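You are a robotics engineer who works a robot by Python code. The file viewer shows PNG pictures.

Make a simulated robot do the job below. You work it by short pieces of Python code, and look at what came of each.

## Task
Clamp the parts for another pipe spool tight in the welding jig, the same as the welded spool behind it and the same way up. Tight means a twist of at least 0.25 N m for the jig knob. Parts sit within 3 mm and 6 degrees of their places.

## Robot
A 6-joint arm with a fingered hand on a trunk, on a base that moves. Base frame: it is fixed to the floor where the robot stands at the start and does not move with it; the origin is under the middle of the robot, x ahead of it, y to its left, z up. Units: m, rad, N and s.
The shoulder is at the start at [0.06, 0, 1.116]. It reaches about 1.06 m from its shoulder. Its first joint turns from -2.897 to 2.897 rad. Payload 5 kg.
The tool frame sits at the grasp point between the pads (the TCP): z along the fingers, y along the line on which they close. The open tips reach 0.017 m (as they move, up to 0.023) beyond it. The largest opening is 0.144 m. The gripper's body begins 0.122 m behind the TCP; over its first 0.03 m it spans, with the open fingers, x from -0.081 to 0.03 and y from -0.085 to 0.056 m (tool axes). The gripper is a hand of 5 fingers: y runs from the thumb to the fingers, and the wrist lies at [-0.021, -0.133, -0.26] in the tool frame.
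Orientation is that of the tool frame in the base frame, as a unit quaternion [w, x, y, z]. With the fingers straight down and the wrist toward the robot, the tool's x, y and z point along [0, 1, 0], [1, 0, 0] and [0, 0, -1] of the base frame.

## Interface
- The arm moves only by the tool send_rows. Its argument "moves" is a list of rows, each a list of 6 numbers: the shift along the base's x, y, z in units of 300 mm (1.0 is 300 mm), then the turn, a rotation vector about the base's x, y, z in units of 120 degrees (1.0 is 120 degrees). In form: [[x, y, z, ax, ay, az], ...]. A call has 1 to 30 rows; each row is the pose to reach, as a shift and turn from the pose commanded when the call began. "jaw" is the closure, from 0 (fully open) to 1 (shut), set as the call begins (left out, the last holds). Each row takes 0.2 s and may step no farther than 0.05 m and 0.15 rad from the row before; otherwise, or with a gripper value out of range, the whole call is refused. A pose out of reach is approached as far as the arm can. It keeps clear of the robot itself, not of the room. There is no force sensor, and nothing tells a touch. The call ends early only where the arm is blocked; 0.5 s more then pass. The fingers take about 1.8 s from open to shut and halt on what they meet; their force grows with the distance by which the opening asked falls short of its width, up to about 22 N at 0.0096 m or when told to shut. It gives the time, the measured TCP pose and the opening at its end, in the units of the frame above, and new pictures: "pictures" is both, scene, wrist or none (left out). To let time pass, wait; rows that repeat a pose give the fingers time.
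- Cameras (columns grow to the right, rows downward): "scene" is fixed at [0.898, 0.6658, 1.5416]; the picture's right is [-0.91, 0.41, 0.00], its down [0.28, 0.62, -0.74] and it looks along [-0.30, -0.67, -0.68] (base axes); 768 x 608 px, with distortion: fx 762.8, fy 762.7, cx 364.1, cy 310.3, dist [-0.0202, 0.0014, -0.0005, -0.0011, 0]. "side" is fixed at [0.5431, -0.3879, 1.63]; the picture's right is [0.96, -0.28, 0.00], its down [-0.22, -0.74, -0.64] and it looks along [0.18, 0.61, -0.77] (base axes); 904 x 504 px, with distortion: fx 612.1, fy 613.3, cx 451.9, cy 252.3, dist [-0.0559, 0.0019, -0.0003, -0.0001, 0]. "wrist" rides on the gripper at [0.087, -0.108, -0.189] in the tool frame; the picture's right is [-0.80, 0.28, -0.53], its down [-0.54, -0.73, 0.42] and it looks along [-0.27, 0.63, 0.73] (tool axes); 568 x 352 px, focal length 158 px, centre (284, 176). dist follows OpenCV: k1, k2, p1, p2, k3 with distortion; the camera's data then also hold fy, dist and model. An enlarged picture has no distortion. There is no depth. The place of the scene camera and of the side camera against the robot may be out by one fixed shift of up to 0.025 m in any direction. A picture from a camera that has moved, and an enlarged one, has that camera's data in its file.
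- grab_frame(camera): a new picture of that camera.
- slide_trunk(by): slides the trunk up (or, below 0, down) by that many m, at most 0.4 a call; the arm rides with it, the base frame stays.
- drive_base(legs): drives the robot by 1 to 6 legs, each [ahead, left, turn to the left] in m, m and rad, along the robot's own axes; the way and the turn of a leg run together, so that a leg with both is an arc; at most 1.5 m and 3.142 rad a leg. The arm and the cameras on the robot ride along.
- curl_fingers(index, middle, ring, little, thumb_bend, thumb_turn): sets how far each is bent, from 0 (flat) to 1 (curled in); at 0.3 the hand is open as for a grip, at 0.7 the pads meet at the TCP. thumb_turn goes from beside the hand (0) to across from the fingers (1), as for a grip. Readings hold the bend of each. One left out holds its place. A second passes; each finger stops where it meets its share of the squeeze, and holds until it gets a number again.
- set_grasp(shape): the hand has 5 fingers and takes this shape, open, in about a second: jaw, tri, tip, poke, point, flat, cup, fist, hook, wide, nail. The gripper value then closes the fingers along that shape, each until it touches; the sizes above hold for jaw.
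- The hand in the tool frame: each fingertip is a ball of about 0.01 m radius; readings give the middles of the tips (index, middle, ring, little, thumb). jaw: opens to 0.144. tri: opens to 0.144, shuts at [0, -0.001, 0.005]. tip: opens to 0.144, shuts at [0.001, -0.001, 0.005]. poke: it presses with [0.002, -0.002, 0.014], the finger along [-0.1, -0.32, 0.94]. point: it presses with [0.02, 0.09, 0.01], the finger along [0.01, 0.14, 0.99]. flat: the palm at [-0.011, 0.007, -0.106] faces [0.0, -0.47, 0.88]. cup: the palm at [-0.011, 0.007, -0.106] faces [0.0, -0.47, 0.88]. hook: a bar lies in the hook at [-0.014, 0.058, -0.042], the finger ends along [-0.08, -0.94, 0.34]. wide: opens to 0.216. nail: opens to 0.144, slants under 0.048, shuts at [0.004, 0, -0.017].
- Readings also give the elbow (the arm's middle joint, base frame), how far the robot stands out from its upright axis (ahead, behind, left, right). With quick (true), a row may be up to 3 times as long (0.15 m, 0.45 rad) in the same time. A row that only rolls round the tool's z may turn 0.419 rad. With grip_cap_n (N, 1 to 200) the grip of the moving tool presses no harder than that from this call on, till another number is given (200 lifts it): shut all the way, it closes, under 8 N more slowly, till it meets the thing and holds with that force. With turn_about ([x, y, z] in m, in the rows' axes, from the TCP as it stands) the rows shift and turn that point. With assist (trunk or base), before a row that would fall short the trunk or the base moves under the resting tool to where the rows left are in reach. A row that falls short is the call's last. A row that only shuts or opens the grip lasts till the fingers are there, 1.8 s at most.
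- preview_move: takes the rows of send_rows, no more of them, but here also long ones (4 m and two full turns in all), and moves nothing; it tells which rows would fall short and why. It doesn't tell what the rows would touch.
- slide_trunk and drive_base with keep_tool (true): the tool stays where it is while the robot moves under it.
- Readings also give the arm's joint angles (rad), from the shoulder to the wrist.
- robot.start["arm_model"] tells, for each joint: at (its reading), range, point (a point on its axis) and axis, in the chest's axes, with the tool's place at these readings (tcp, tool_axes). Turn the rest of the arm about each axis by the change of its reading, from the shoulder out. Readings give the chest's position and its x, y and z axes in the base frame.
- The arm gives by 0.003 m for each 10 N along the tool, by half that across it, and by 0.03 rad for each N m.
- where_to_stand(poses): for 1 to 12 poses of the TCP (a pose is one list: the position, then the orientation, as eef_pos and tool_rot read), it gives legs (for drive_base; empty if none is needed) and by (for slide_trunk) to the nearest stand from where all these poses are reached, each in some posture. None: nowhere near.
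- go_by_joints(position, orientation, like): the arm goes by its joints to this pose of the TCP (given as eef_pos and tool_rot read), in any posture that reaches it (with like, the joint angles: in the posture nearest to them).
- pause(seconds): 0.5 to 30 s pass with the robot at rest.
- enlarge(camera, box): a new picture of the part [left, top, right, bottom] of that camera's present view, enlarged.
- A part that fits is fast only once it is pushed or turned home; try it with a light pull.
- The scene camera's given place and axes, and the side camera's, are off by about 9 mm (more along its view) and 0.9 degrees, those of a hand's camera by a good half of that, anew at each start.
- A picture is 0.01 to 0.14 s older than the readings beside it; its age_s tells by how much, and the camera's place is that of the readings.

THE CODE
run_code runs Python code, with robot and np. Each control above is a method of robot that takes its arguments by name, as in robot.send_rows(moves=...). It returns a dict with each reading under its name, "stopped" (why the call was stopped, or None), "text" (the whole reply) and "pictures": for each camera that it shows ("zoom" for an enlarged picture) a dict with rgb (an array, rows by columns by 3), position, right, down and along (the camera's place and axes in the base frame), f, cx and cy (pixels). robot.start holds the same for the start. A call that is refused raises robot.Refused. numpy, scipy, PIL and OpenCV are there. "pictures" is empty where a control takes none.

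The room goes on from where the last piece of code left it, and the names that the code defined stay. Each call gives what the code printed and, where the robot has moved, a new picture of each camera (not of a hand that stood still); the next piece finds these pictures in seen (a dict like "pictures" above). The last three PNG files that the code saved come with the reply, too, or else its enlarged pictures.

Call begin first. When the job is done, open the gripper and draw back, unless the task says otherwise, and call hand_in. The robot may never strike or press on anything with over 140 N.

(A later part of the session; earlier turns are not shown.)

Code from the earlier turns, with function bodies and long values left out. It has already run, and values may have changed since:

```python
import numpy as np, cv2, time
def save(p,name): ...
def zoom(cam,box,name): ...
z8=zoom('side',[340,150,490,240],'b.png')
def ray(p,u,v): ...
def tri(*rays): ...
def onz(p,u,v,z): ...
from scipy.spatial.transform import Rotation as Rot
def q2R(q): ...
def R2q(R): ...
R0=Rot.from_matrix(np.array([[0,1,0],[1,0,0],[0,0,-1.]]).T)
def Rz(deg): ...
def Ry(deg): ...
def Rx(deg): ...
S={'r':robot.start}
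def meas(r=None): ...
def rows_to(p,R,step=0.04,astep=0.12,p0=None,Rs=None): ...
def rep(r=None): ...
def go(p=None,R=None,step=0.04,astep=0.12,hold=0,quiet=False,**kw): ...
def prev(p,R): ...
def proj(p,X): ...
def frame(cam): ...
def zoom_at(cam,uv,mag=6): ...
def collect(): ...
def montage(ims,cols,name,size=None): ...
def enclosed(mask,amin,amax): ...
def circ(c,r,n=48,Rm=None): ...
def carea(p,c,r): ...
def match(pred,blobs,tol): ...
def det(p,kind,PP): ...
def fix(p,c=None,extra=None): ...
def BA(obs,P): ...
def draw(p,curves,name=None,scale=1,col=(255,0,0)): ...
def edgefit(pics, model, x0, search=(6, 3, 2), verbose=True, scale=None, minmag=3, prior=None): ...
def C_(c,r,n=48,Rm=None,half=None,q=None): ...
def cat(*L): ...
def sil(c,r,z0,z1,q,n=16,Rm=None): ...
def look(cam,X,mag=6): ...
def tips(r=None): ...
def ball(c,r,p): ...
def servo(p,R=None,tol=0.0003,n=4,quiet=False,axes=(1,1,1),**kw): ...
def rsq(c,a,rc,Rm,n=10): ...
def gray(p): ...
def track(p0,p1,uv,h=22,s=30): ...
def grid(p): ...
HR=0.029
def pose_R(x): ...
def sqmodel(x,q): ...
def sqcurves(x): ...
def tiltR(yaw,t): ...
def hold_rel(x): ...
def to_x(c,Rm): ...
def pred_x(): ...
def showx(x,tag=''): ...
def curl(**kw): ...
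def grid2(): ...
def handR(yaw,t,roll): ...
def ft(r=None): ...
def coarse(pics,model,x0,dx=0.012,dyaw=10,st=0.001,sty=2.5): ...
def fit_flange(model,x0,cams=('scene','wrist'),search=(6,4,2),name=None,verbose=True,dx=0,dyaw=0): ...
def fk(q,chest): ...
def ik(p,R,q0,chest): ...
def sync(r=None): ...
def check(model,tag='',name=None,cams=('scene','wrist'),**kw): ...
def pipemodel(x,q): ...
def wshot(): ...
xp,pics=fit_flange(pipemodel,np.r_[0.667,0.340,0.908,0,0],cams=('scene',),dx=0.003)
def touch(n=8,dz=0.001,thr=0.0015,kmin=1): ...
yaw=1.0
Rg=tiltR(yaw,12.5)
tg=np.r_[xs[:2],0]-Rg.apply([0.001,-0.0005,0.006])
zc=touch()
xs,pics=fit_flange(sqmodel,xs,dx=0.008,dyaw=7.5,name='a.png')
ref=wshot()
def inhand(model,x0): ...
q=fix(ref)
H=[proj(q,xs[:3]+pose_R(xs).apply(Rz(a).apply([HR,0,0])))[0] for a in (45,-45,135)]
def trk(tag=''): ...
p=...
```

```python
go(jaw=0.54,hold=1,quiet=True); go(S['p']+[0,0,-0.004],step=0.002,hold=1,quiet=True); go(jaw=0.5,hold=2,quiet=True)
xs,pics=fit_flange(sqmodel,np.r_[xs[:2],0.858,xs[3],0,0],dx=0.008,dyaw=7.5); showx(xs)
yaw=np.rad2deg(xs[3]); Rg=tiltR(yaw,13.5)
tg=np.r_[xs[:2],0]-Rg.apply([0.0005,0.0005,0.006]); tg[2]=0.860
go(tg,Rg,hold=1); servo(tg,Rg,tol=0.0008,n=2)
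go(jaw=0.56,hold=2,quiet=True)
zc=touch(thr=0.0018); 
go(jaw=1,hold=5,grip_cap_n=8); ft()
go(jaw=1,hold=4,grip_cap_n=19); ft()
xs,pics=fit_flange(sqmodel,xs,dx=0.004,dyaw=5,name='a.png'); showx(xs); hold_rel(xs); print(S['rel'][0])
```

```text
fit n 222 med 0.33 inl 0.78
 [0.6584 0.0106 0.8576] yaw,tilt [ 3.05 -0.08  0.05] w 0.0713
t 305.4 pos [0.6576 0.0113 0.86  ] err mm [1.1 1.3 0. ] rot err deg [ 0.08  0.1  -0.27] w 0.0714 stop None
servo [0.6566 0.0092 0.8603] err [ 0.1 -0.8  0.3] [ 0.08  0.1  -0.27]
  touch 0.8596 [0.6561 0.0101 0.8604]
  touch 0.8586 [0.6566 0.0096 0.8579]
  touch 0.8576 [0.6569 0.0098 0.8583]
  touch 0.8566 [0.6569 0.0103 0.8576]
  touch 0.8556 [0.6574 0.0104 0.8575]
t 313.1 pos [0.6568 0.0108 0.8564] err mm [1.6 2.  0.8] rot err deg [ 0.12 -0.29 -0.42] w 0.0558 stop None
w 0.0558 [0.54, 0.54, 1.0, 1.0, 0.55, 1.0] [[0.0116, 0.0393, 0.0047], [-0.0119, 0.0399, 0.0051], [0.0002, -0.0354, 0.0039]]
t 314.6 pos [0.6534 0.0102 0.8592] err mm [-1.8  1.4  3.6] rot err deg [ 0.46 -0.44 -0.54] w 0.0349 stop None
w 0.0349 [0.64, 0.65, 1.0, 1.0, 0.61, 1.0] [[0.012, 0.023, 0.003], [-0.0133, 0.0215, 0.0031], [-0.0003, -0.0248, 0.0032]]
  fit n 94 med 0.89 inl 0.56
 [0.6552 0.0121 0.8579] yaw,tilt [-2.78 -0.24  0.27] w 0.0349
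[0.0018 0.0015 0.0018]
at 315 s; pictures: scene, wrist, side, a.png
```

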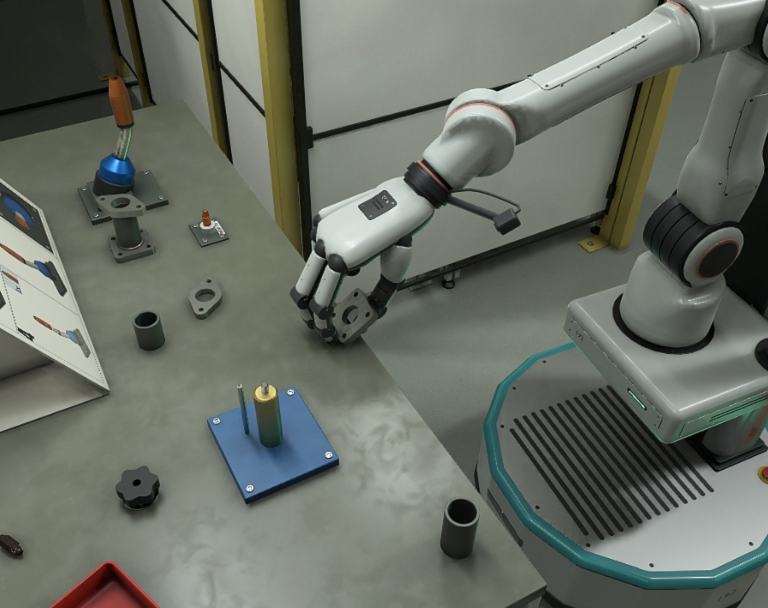

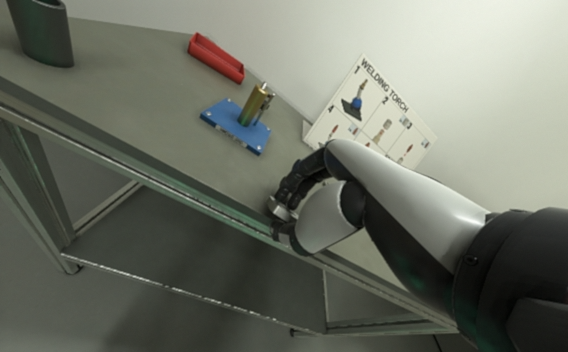

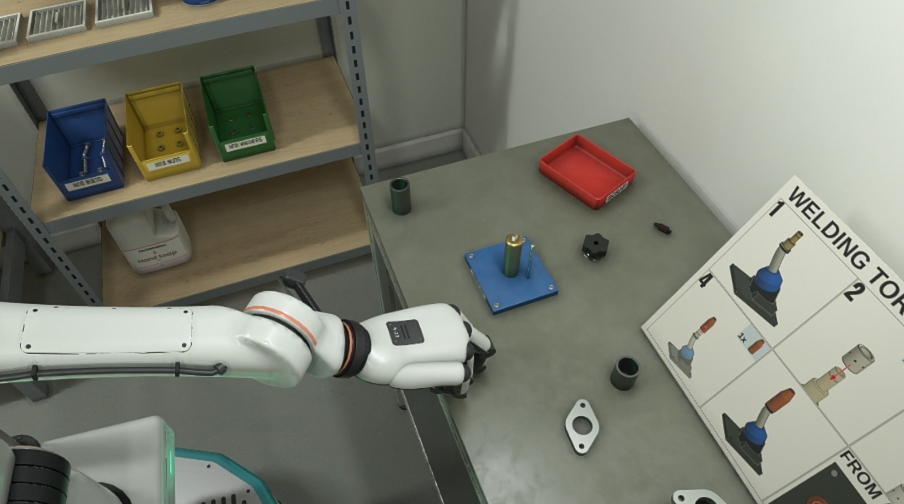

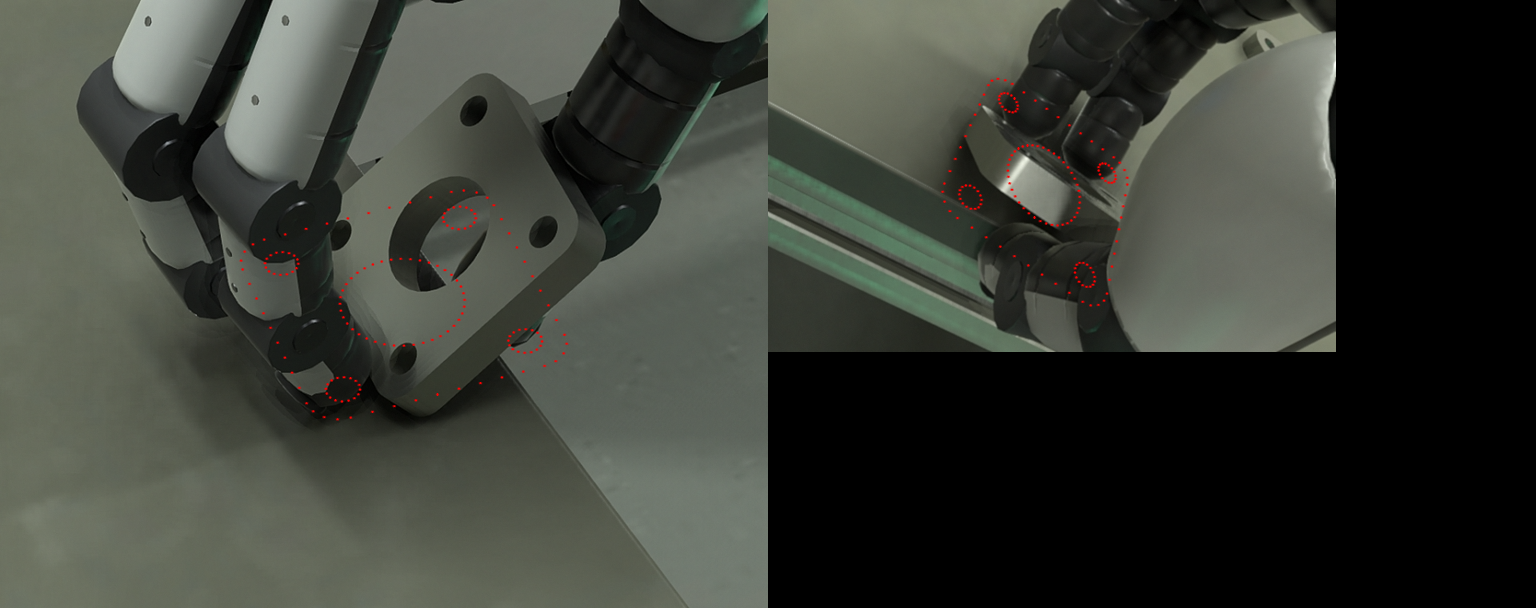

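```python
pa=look('scene',[0.645,0.012,0.875],5); 
from scipy.optimize import least_squares as LS
p0=pics[0]; q=fix(p0)
pts={135:(543,231),225:(473,110),45:(403,357),315:(340,232)}
def f(x): return np.concatenate([proj(q,x[:3]+pose_R(x).apply(Rz(a).apply([HR,0,0])))[0]-uv for a,uv in pts.items()]+[[1000*(x[1]-0.011)]])
s=LS(f,np.r_[0.64,0.012,0.875,0,0,0.7]); xt=edgefit([pa],sqmodel,s.x,scale=np.r_[[0.001]*3,[0.02]*3]); showx(s.x); showx(xt)
for x in (s.x,xt):
    Rm=pose_R(x); print('low bottom edge',x[:3]+Rm.apply([0.029,0,-0.01]),'low top',x[:3]+Rm.apply([0.029,0,0]),'high bottom',x[:3]+Rm.apply([-0.029,0,-0.01]),'cog',x[:3]+Rm.apply([0,0,-0.005]))
print(tips()[[0,1,4]])
draw(pa,[sqmodel(xt,None)[0]]+[ball(t,0.009,pa) for t in tips()[[0,1,4]]],'a.png')
save(look('side',[0.645,0.012,0.875],5),'b.png')
```

```text
fit n 138 med 0.23 inl 0.95
 [0.6457 0.0105 0.8734] yaw,tilt [-2.61  1.34 39.89] w 0.0349
 [0.6465 0.0118 0.8744] yaw,tilt [-2.11  1.43 39.34] w 0.0349
low bottom edge [0.6616 0.0096 0.8471] low top [0.668  0.0094 0.8548] high bottom [0.6171 0.0118 0.8844] cog [0.6425 0.0106 0.8696]
low bottom edge [0.6625 0.0112 0.8483] low top [0.6689 0.011  0.856 ] high bottom [0.6177 0.0129 0.8851] cog [0.6433 0.0119 0.8705]
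[[ 0.6759  0.0232  0.8619]
 [ 0.6756 -0.0021  0.8614]
 [ 0.6302  0.0089  0.8501]]
at 315 s; pictures: a.png, b.png
```

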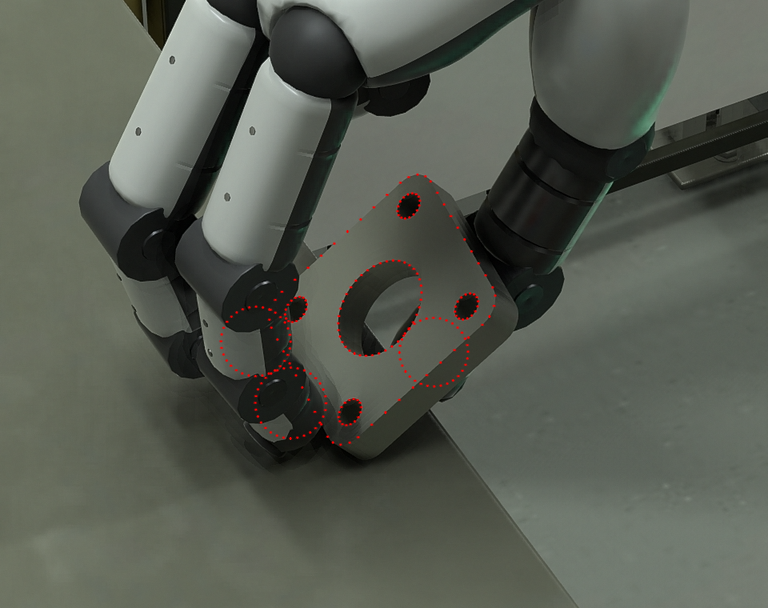

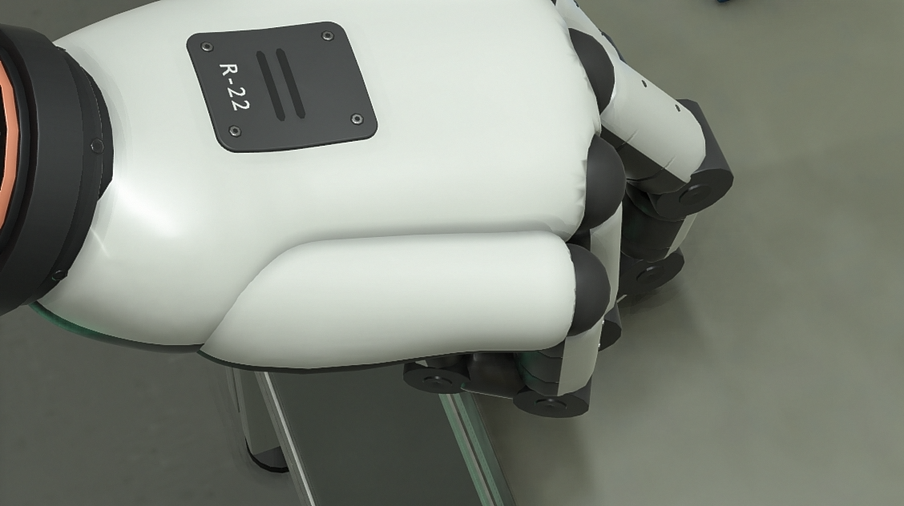

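```python
ims=[]
for b in (0.61,0.57,0.53,0.48):
    curl(index=b,middle=b); ft(); ims.append(look('scene',[0.655,0.012,0.87],5)['rgb'])
rep(); montage(ims,2,'a.png',(576,456))
```

```text
w 0.042 [0.61, 0.62, 1.0, 1.0, 0.6, 1.0] [[0.0119, 0.0278, 0.004], [-0.0124, 0.027, 0.003], [0.0003, -0.0283, 0.0033]]
w 0.0543 [0.54, 0.57, 1.0, 1.0, 0.6, 1.0] [[0.0134, 0.039, 0.0052], [-0.0121, 0.0361, 0.003], [0.0009, -0.0288, 0.004]]
w 0.0593 [0.53, 0.55, 1.0, 1.0, 0.59, 1.0] [[0.0139, 0.0413, 0.0043], [-0.0128, 0.0399, 0.0026], [-0.0001, -0.0321, 0.0049]]
w 0.0694 [0.48, 0.48, 1.0, 1.0, 0.59, 1.0] [[0.0144, 0.0499, 0.0049], [-0.0113, 0.0507, 0.0038], [-0.0001, -0.0329, 0.0054]]
t 319.3 pos [0.6575 0.0091 0.8556] err mm [2.3 0.3 0. ] rot err deg [-0.07  0.2  -0.36] w 0.0694 stop None
at 319 s; pictures: scene, wrist, side, a.png
```

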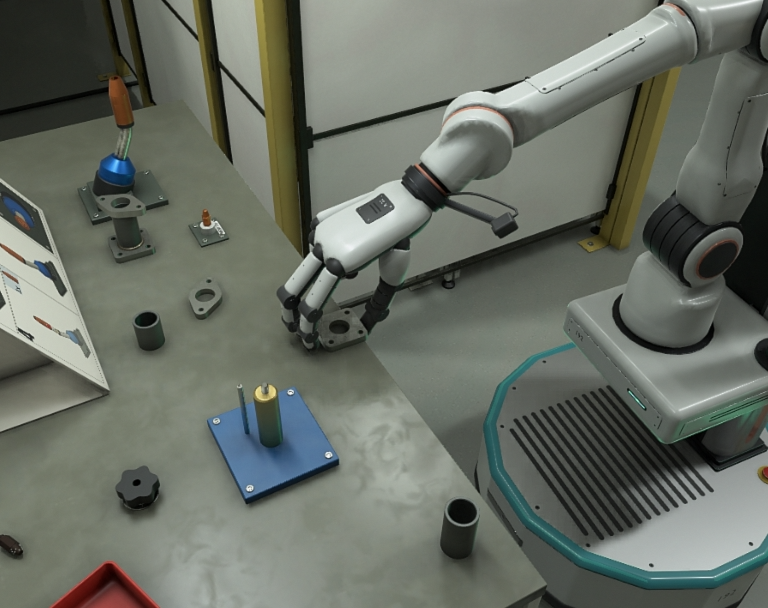

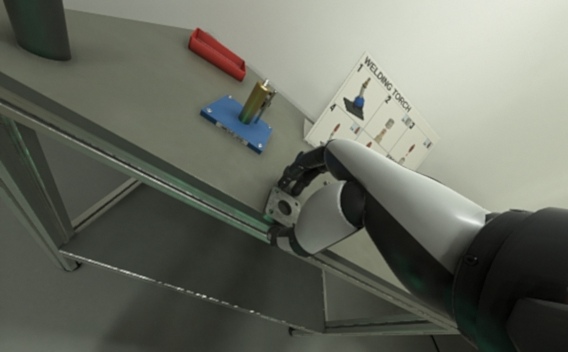

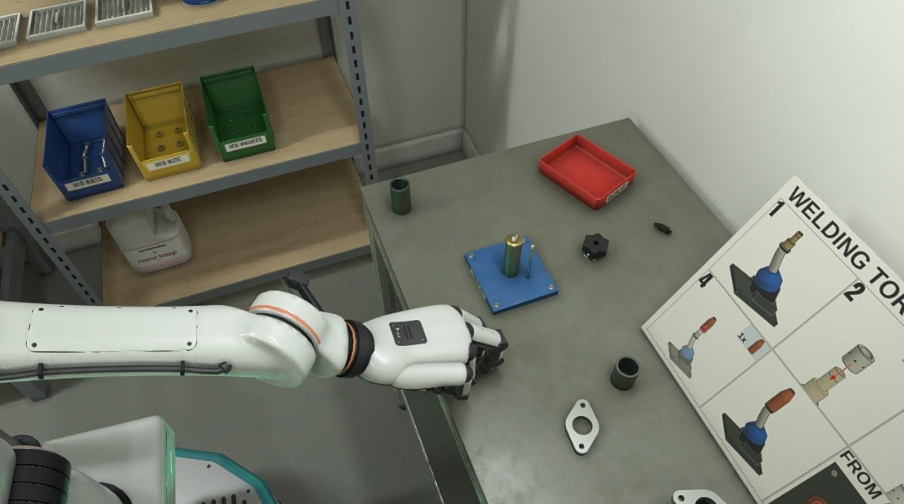

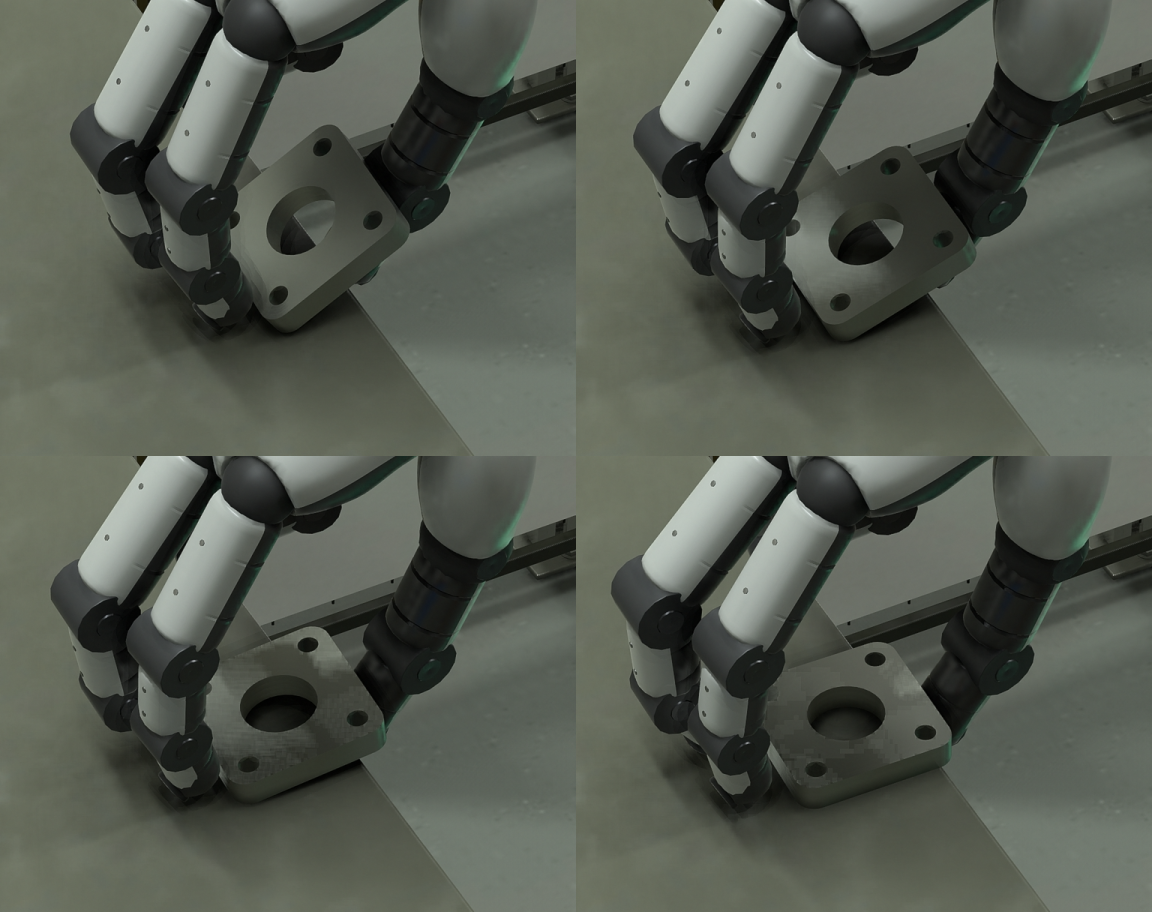

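```python
curl(index=0.46,middle=0.46,thumb_bend=0.5)
go(S['p']+[0,0,0.03],step=0.006,quiet=True); go(S['p']+[0,0,0.13],quiet=True)
S['r']=robot.set_grasp(shape='tri')
xp,pics=fit_flange(pipemodel,np.r_[0.667,0.340,0.908,0,0],cams=('scene','side'),dx=0.003); print(xp)
def grab_pipe(xy,yaw,zb=0.886):
    Rp=tiltR(yaw,1.2); tg=np.r_[xy,zb]-Rp.apply([0,0.002,0.0065])
    go([tg[0],tg[1],1.02],Rp,jaw=0.6,quiet=True); go(tg+[0,0,0.05],hold=1,quiet=True); servo(tg+[0,0,0.05],Rp,tol=0.0007,n=2); go(S['p']+[0,0,-0.05],step=0.015,hold=1)
    go(jaw=0.73,hold=2,quiet=True,grip_cap_n=3); go(jaw=1,hold=5,grip_cap_n=3,quiet=True); go(jaw=1,hold=3,grip_cap_n=12); ft()
grab_pipe(xp[:2],15)
p0=S['p'].copy()
go(p0+[0,0,0.02],step=0.007,quiet=True); go(p0+np.r_[np.array([0.79,0.30])-xp[:2],0.02],step=0.02,hold=1,quiet=True); ft()
go(S['p']+[0,0,-0.0205],step=0.005,hold=2)
go(jaw=0.62,hold=4,quiet=True); go(S['p']+[0,0,0.11],step=0.02,quiet=True)
go([0.62,0.12,1.08],tiltR(4,12),quiet=True)
pa=look('scene',[0.63,0.39,0.848],5); pb=look('side',[0.63,0.39,0.848],5); save(pa,'a.png'); save(pb,'b.png')
```

```text
fit n 193 med 0.36 inl 0.76
[ 0.6671  0.3406  0.9078 -0.0039  0.0023]
servo [0.6643 0.3406 0.9424] err [-0.7  0.6 -0.1] [ 0.11 -0.17 -0.37]
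t 330.7 pos [0.6653 0.3388 0.8933] err mm [ 2.7 -0.3  0.1] rot err deg [-0.14 -0.01 -0.39] w 0.0569 stop None
t 335.0 pos [0.6654 0.3389 0.8935] err mm [ 2.8 -0.2  0.3] rot err deg [-0.05 -0.08 -0.39] w 0.0258 stop None
w 0.0258 [0.63, 0.64, 1.0, 1.0, 0.62, 1.0] [[0.0116, 0.023, 0.0057], [-0.0129, 0.0217, 0.0048], [0.0002, -0.024, 0.0044]]
w 0.0244 [0.63, 0.64, 1.0, 1.0, 0.63, 1.0] [[0.0135, 0.0229, 0.0062], [-0.0117, 0.0226, 0.0057], [0.0007, -0.0234, 0.0039]]
t 339.5 pos [0.7876 0.2977 0.8932] err mm [ 2.1 -0.9  0.5] rot err deg [-0.    0.17 -0.39] w 0.0244 stop None
at 346 s; pictures: scene, wrist, side, a.png, b.png
```

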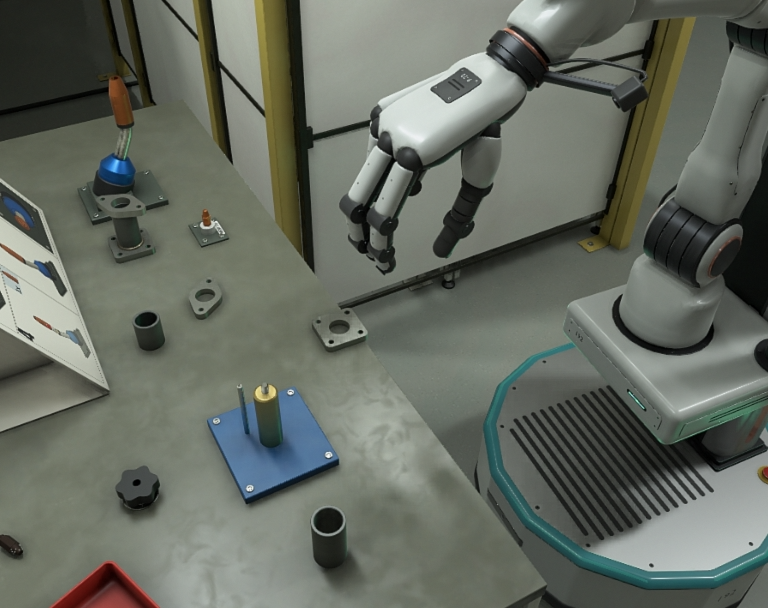

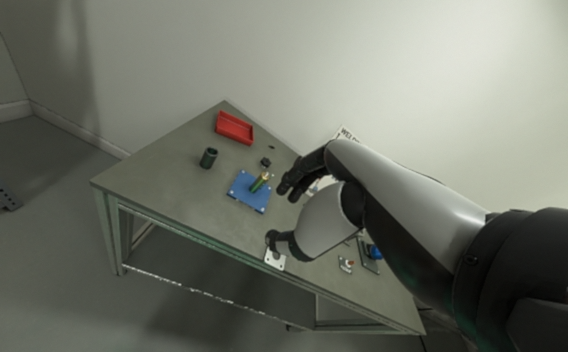

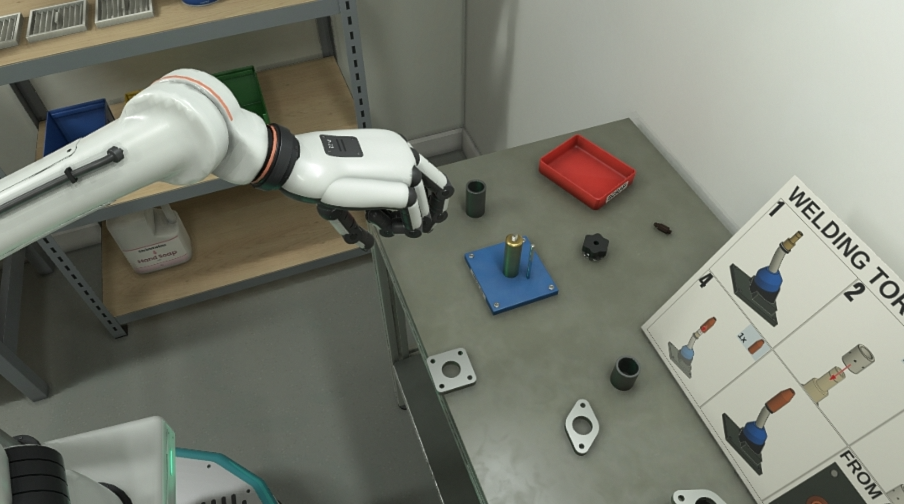

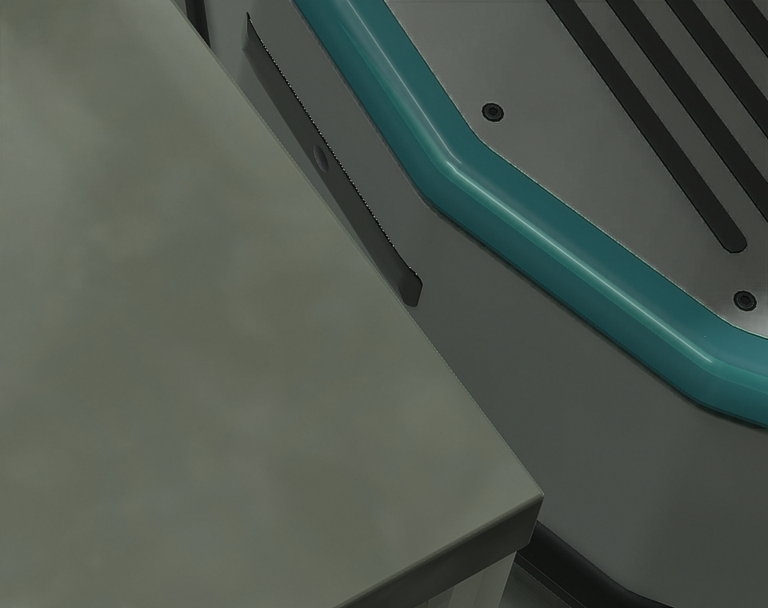

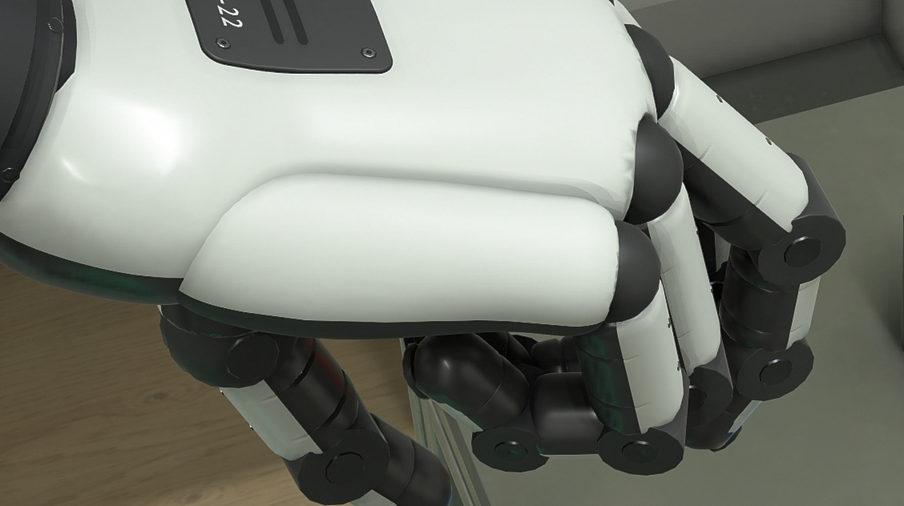

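```python
A=onz(fix(pa),543,495,0.848); e1=onz(fix(pa),171,0,0.848); e2=onz(fix(pa),335,607,0.848); print(A,e1,e2, np.rad2deg(np.arctan2(*(A-e1)[1::-1])),np.rad2deg(np.arctan2(*(e2-A)[1::-1])), tri(ray(fix(pa),543,495),ray(fix(z8),145,210)))
xs,pics=fit_flange(sqmodel,np.r_[0.661,0.010,0.858,np.deg2rad(2),0,0],cams=('scene','side'),dx=0.012,dyaw=10); showx(xs)
r=S['r']=robot.set_grasp(shape='poke'); print(r['width'],r['bend'],r['fingertips'])
r=go(jaw=0,hold=3); print(r['width'],r['bend'],r['fingertips'])
Rk=tiltR(20,12); TIP=np.array(r['fingertips'][0])
tg=np.r_[xs[:2],0.90]-Rk.apply(TIP); go(tg+[0,0,0.08],Rk,quiet=True); go(tg,hold=1); print(tips())
p=look('scene',np.r_[xs[:2],0.89],4); draw(p,[ball(tips()[0],0.009,p)],'a.png')
```

```text
[0.6077 0.4138 0.848 ] [0.6182 0.2849 0.848 ] [0.6568 0.4173 0.848 ] 94.64919665934893 4.076575040698284 (array([0.6074, 0.4135, 0.8472]), [8.829466378854115e-05, 8.829466378843597e-05])
  fit n 310 med 0.27 inl 0.97
 [0.6614 0.0108 0.858 ] yaw,tilt [ 2.47 -0.08  0.01] w 0.0547
0.0 [0.67, 0.9, 0.92, 0.92, 1.0, 0.95] [[0.0014, 0.0075, 0.007], [-0.0123, -0.0049, -0.0605], [-0.0363, -0.0099, -0.0728], [-0.0553, -0.0134, -0.0788], [0.0146, -0.001, -0.0551]]
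t 348.5 pos [0.6199 0.1196 1.0546] err mm [ -0.1  -0.4 -25.4] rot err deg [-0.08  0.3  -0.26] w 0.0 stop None
0.0 [0.71, 0.93, 0.95, 0.96, 1.0, 1.0] [[0.003, 0.0013, 0.0042], [-0.0116, -0.0063, -0.0665], [-0.0357, -0.0103, -0.0783], [-0.0531, -0.012, -0.0872], [0.0088, -0.0053, -0.0577]]
t 351.6 pos [0.6611 0.0079 0.879 ] err mm [  0.6   0.7 -24.8] rot err deg [-0.19  0.01 -0.28] w 0.0 stop None
[[ 0.6618  0.0113  0.8747]
 [ 0.6462 -0.0096  0.9428]
 [ 0.6484 -0.0343  0.9536]
 [ 0.6509 -0.0519  0.962 ]
 [ 0.642   0.0106  0.9343]]
at 352 s; pictures: scene, wrist, side, a.png
```

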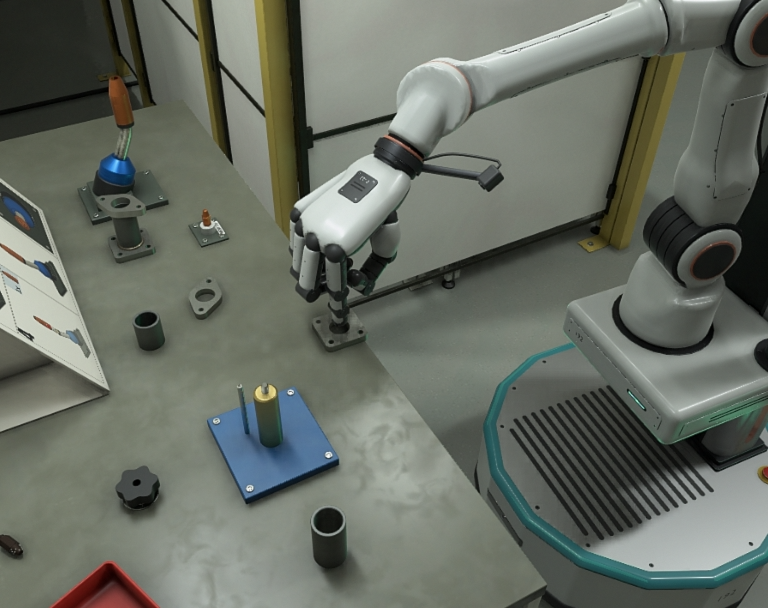

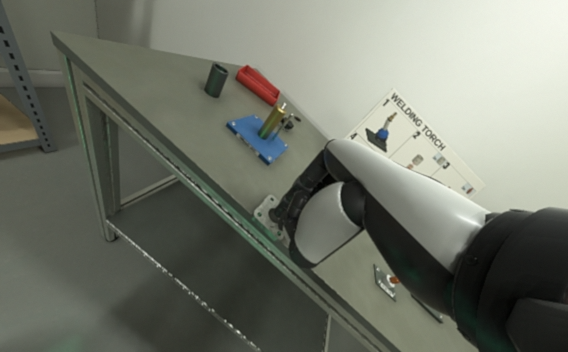

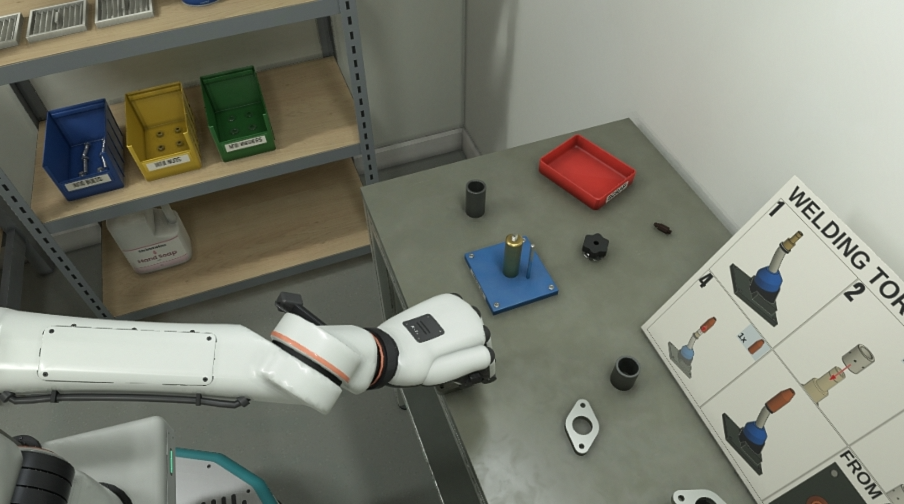

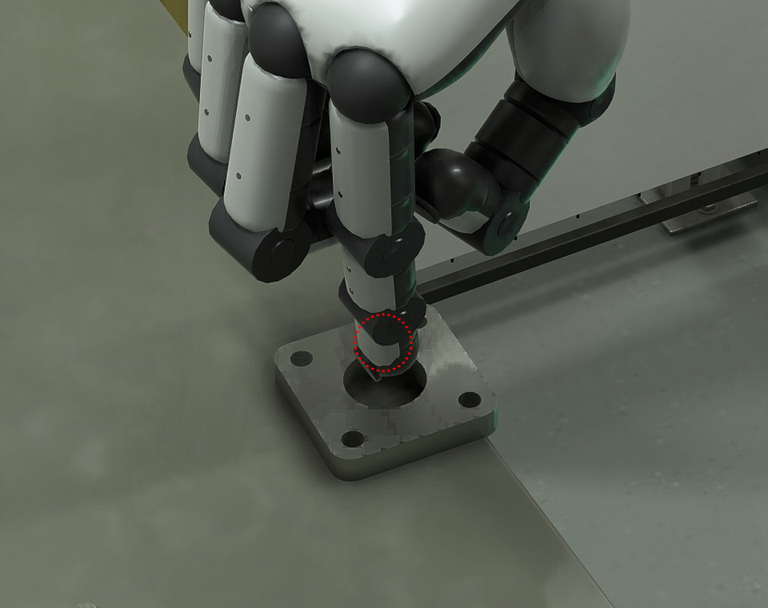

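```python
print(S['r']['text'])
sync()
def go(p=None,R=None,step=0.04,astep=0.12,hold=0,quiet=False,maxerr=0.007,**kw):
    p=S['p'] if p is None else np.array(p,float); R=S['R'] if R is None else R
    while True:
        rows=rows_to(p,R,step,astep)
        last=len(rows)+hold<=30
        rr=rows+[rows[-1]]*hold if last else rows[:min(30,len(rows)-1)]
        r=robot.send_rows(moves=rr,**kw); S['r']=r
        S['p']=S['p']+np.array(rr[-1][:3])*0.3; S['R']=Rot.from_rotvec(np.array(rr[-1][3:])*np.deg2rad(120))*S['R']
        pm,Rm=meas()
        if r['stopped'] or np.linalg.norm(pm-S['p'])>maxerr or (Rm*S['R'].inv()).magnitude()>0.05:
            rep(); print(r['text']); sync(); raise RuntimeError('move did not end where asked')
        if last: break
    if not quiet: rep()
    return r
print(prev([0.7876,0.2977,1.003],tiltR(15,1.2)))
```

```text
time_s: 351.6
eef_pos: [0.6611, 0.0079, 0.879]
tool_rot: [0.061, 0.572, 0.813, 0.084]
width: 0.0
shape: poke
bend: [0.71, 0.93, 0.95, 0.96, 1.0, 1.0]
fingertips: [[0.003, 0.0009, 0.0046], [-0.0116, -0.0063, -0.0665], [-0.0357, -0.0103, -0.0783], [-0.0531, -0.012, -0.0872], [0.0088, -0.0053, -0.0577]]
joint angles: [0.169, -0.019, 0.0, 1.841, 0.469, 0.747, -1.108]
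elbow: [0.0908, -0.0077, 1.1688]
joints allow a turn about the tool's z of: [0.175, -1.571]
trunk travel left (down, up): [-0.225, 0.365]
robot x, y, heading: [-0.0007, -0.0017, -0.005]
stands out: [0.717, 0.319, 0.319, 0.319]
chest position: [0.0004, -0.0003, 0.8159]
chest axes: [[1.0, 0.0, -0.0007], [0.0, 1.0, -0.0003], [0.0007, 0.0003, 1.0]]
would fall short: row 4 (row 4: the arm is stretched; short by 0.016 m and 0.017 rad; the last pose is in reach with the trunk moved by 0.15 m; with assist the robot looks for a place from which the rows are in reach)
fingertips at the last pose, as now bent (base frame): [[0.788, 0.301, 0.998], [0.783, 0.284, 1.07], [0.785, 0.259, 1.081], [0.788, 0.242, 1.089], [0.779, 0.304, 1.061]]
at 352 s; pictures: scene, wrist, side
```

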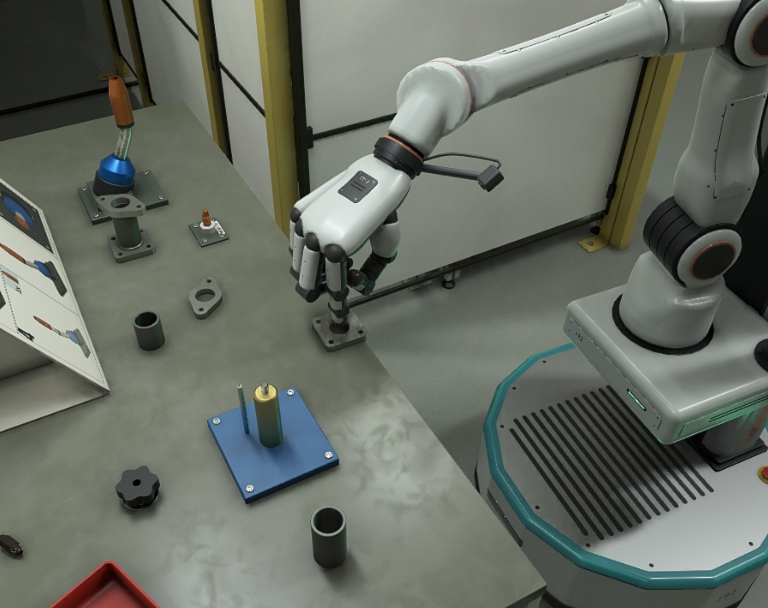

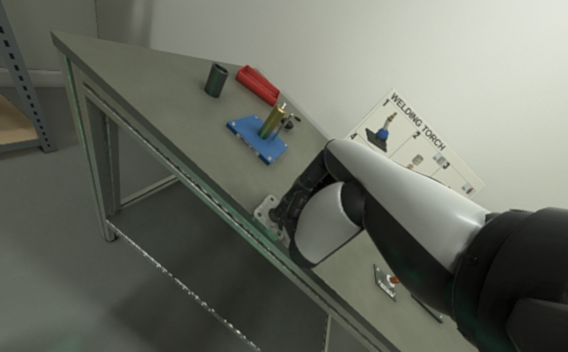

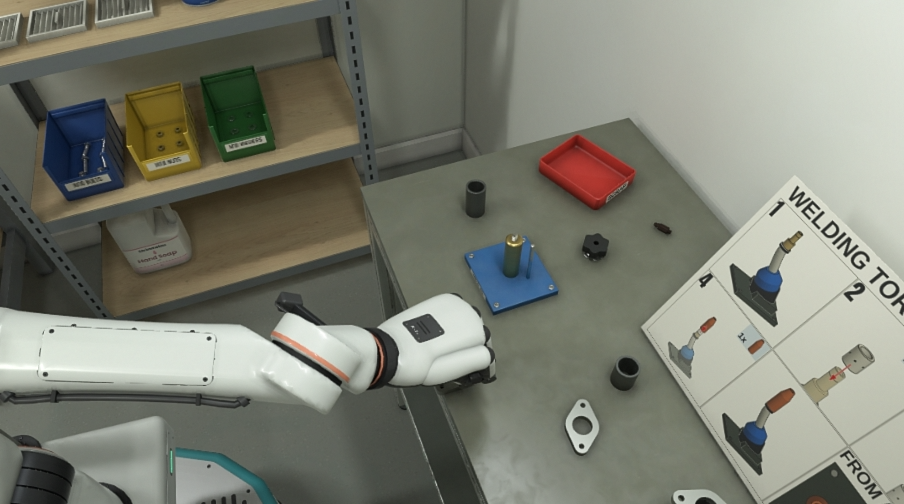

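```python
qs=[0,0.3,0,1.5,0,0.8,-0.6]
for dx,dz in ((0,-0.3),(0,-0.2),(0.1,-0.3),(0.1,-0.2)):
    ch=np.array([0.002+dx,0,1.116+dz]); print(dx,dz)
    for nm,p,R in (('corner',[0.622,0.40,0.86],tiltR(50,1)),('corner hi',[0.622,0.40,0.99],tiltR(50,1)),('jig hi',[0.798,0.149,0.99],tiltR(5,1)),('jig lo',[0.798,0.149,0.87],tiltR(5,1)),('jig hi95',[0.798,0.149,0.99],tiltR(95,1)),('pipe hi',[0.79,0.30,1.03],tiltR(15,1)),('knob',[0.947,0.157,0.90],R0)):
        q,e,sv=ik(np.array(p),R,qs,ch); print('  ',nm,np.round(q,2),round(e,4),round(sv,3))
go(S['p']+[0,0,-0.011],step=0.004,hold=1); zc=touch(); print(tips()[0])
go([S['p'][0],S['p'][1],zc+0.001],hold=1)
go(S['p']+[0.03,0.02,0],step=0.004,hold=1)
p=look('scene',tips()[0],5); save(p,'a.png')
```

```text
0 -0.3
   corner [-0.52  0.33  0.    1.38  0.04  0.95 -0.74] 0.0 0.095
   corner hi [-0.52  0.38  0.    0.99 -0.15  1.35 -0.76] 0.0 0.071
   jig hi [-0.19  0.61  0.    0.65 -0.49  1.45 -0.31] 0.0 0.042
   jig lo [-0.19  0.49  0.    1.14 -0.35  1.   -0.13] 0.0 0.08
   jig hi95 [-0.    0.93  0.    0.21 -0.06  2.22 -2.17] 0.0864 0.0
   pipe hi [-0.39  0.83  0.    0.21 -0.58  1.67 -0.39] 0.0244 0.0
   knob [-0.18  1.04  0.    0.21 -0.5   1.35 -0.19] 0.0504 0.0
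0 -0.2
   corner [-0.52  0.38  0.    1.56  0.2   0.7  -0.78] 0.0 0.081
   corner hi [-0.52  0.33  0.    1.31 -0.    1.03 -0.73] 0.0 0.092
   jig hi [-0.19  0.49  0.    1.08 -0.37  1.06 -0.15] 0.0 0.076
   jig lo [-0.19  0.51  0.    1.34 -0.3   0.73 -0.02] 0.0 0.088
   jig hi95 [-0.01  1.04  0.    0.21 -0.07  2.19 -2.21] 0.0523 0.0
   pipe hi [-0.39  0.69  0.    0.67 -0.46  1.32 -0.24] 0.0 0.044
   knob [-0.18  1.16  0.    0.21 -0.48  1.28 -0.16] 0.0248 0.0
0.1 -0.3
   corner [-0.63  0.09  0.    1.69  0.01  0.84 -0.59] 0.0 0.093
   corner hi [-0.63  0.11  0.    1.36 -0.16  1.22 -0.62] 0.0 0.096
   jig hi [-0.23  0.21  0.    1.22 -0.44  1.23 -0.18] 0.0 0.086
   jig lo [-0.23  0.18  0.    1.55 -0.36  0.87 -0.02] 0.0 0.097
   jig hi95 [-0.02  0.88  0.    0.21 -0.27  2.53 -2.32] 0.0223 0.0
   pipe hi [-0.45  0.42  0.    0.84 -0.55  1.46 -0.23] 0.0 0.058
   knob [-0.21  0.75  0.    0.64 -0.51  1.32 -0.14] 0.0 0.042
0.1 -0.2
   corner [-0.63  0.15  0.    1.86  0.17  0.58 -0.62] 0.0 0.067
   corner hi [-0.63  0.08  0.    1.63 -0.03  0.93 -0.59] 0.0 0.1
   jig hi [-0.23  0.18  0.    1.51 -0.37  0.93 -0.05] 0.0 0.1
   jig lo [-0.23  0.24  0.    1.73 -0.33  0.6   0.11] 0.0 0.071
   jig hi95 [-0.02  0.75  0.    0.67 -0.07  2.14 -2.27] 0.0 0.046
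   pipe hi [-0.45  0.32  0.    1.23 -0.45  1.1  -0.06] 0.0 0.086
   knob [-0.21  0.69  0.    0.99 -0.43  0.97  0.02] 0.0 0.07
t 352.7 pos [0.6603 0.0079 0.8673] err mm [-0.8  0.  -0.7] rot err deg [ 0.01  0.01 -0.09] w 0.0 stop None
  touch 0.867 [0.6606 0.0067 0.8671]
  touch 0.866 [0.66   0.0088 0.8659]
  touch 0.865 [0.6595 0.0071 0.8647]
  touch 0.864 [0.6605 0.0079 0.8646]
  touch 0.863 [0.6591 0.0084 0.8637]
  touch 0.862 [0.6596 0.0084 0.8636]
[0.6589 0.0117 0.8604]
t 357.2 pos [0.6609 0.0078 0.8646] err mm [-0.2 -0.1  0. ] rot err deg [-0.01  0.01  0.07] w 0.0 stop None
t 359.9 pos [0.6904 0.0282 0.8639] err mm [-0.7  0.3 -0.7] rot err deg [-0.01  0.01  0.07] w 0.0 stop None
at 360 s; pictures: scene, wrist, side, a.png
```

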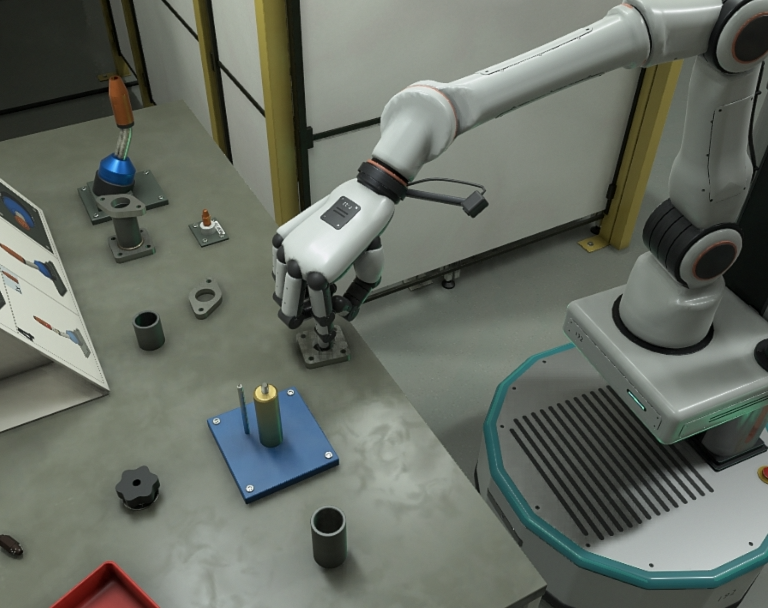

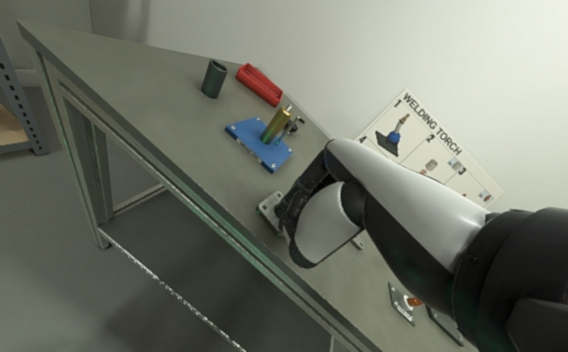

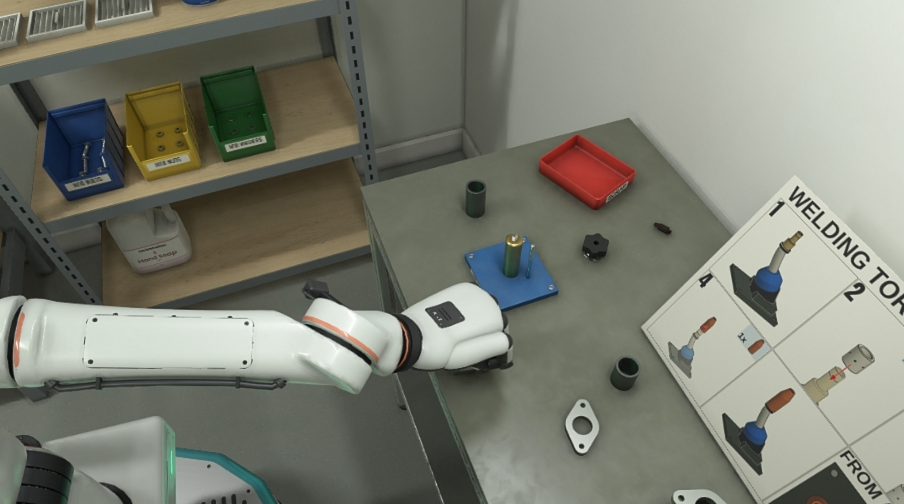

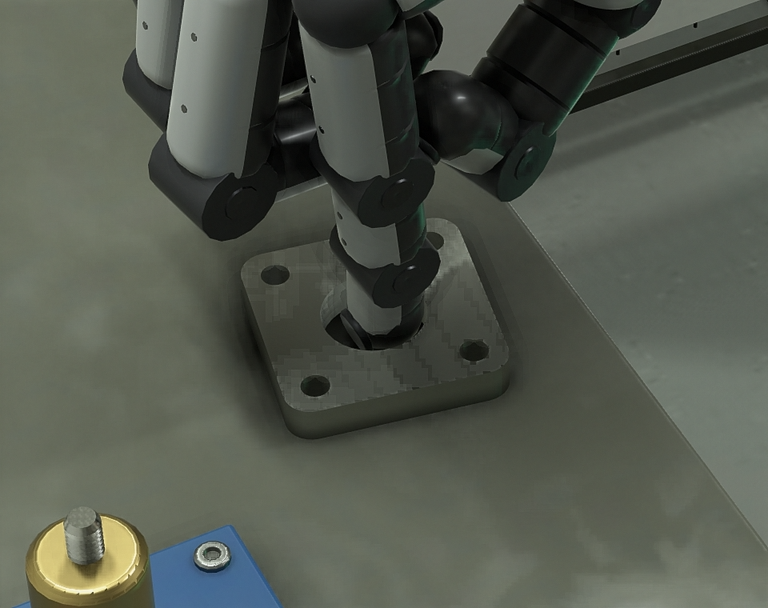

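```python
z=S['p'][2]
go([0.684,0.12,z],step=0.008,hold=1); ims=[look('scene',tips()[0],4)['rgb']]
go([0.672,0.24,z],step=0.008,hold=1); ims.append(look('scene',tips()[0],4)['rgb'])
go([0.664,0.35,z],step=0.008,hold=1); ims.append(look('scene',tips()[0],4)['rgb']); c0=tips()[0]
go(S['p']+[0,-0.004,0],hold=0,quiet=True)
go(S['p']+[0,0,0.03],step=0.008,quiet=True); go([0.56,0.22,1.0],quiet=True)
sync(robot.slide_trunk(by=0.1))
montage(ims,3,'b.png',(384,304))
xs,pics=fit_flange(sqmodel,np.r_[c0[0],c0[1]-0.004,0.858,0,0,0],cams=('scene','side'),dx=0.008,dyaw=45,name='a.png'); showx(xs)
```

```text
t 363.0 pos [0.6846 0.1198 0.8645] err mm [ 0.6 -0.2 -0.1] rot err deg [-0.07 -0.09 -0.01] w 0.0 stop None
t 366.6 pos [0.6721 0.2409 0.8635] err mm [ 0.1  0.9 -1.1] rot err deg [-0.02  0.17 -0.09] w 0.0 stop None
t 369.9 pos [0.664  0.3508 0.8653] err mm [0.  0.8 0.7] rot err deg [ 0.01  0.01 -0.09] w 0.0 stop None
  fit n 310 med 0.25 inl 0.99
 [0.6652 0.3491 0.8578] yaw,tilt [-15.74  -0.07   0.03] w 0.0
at 376 s; pictures: scene, wrist, side, b.png, a.png
```

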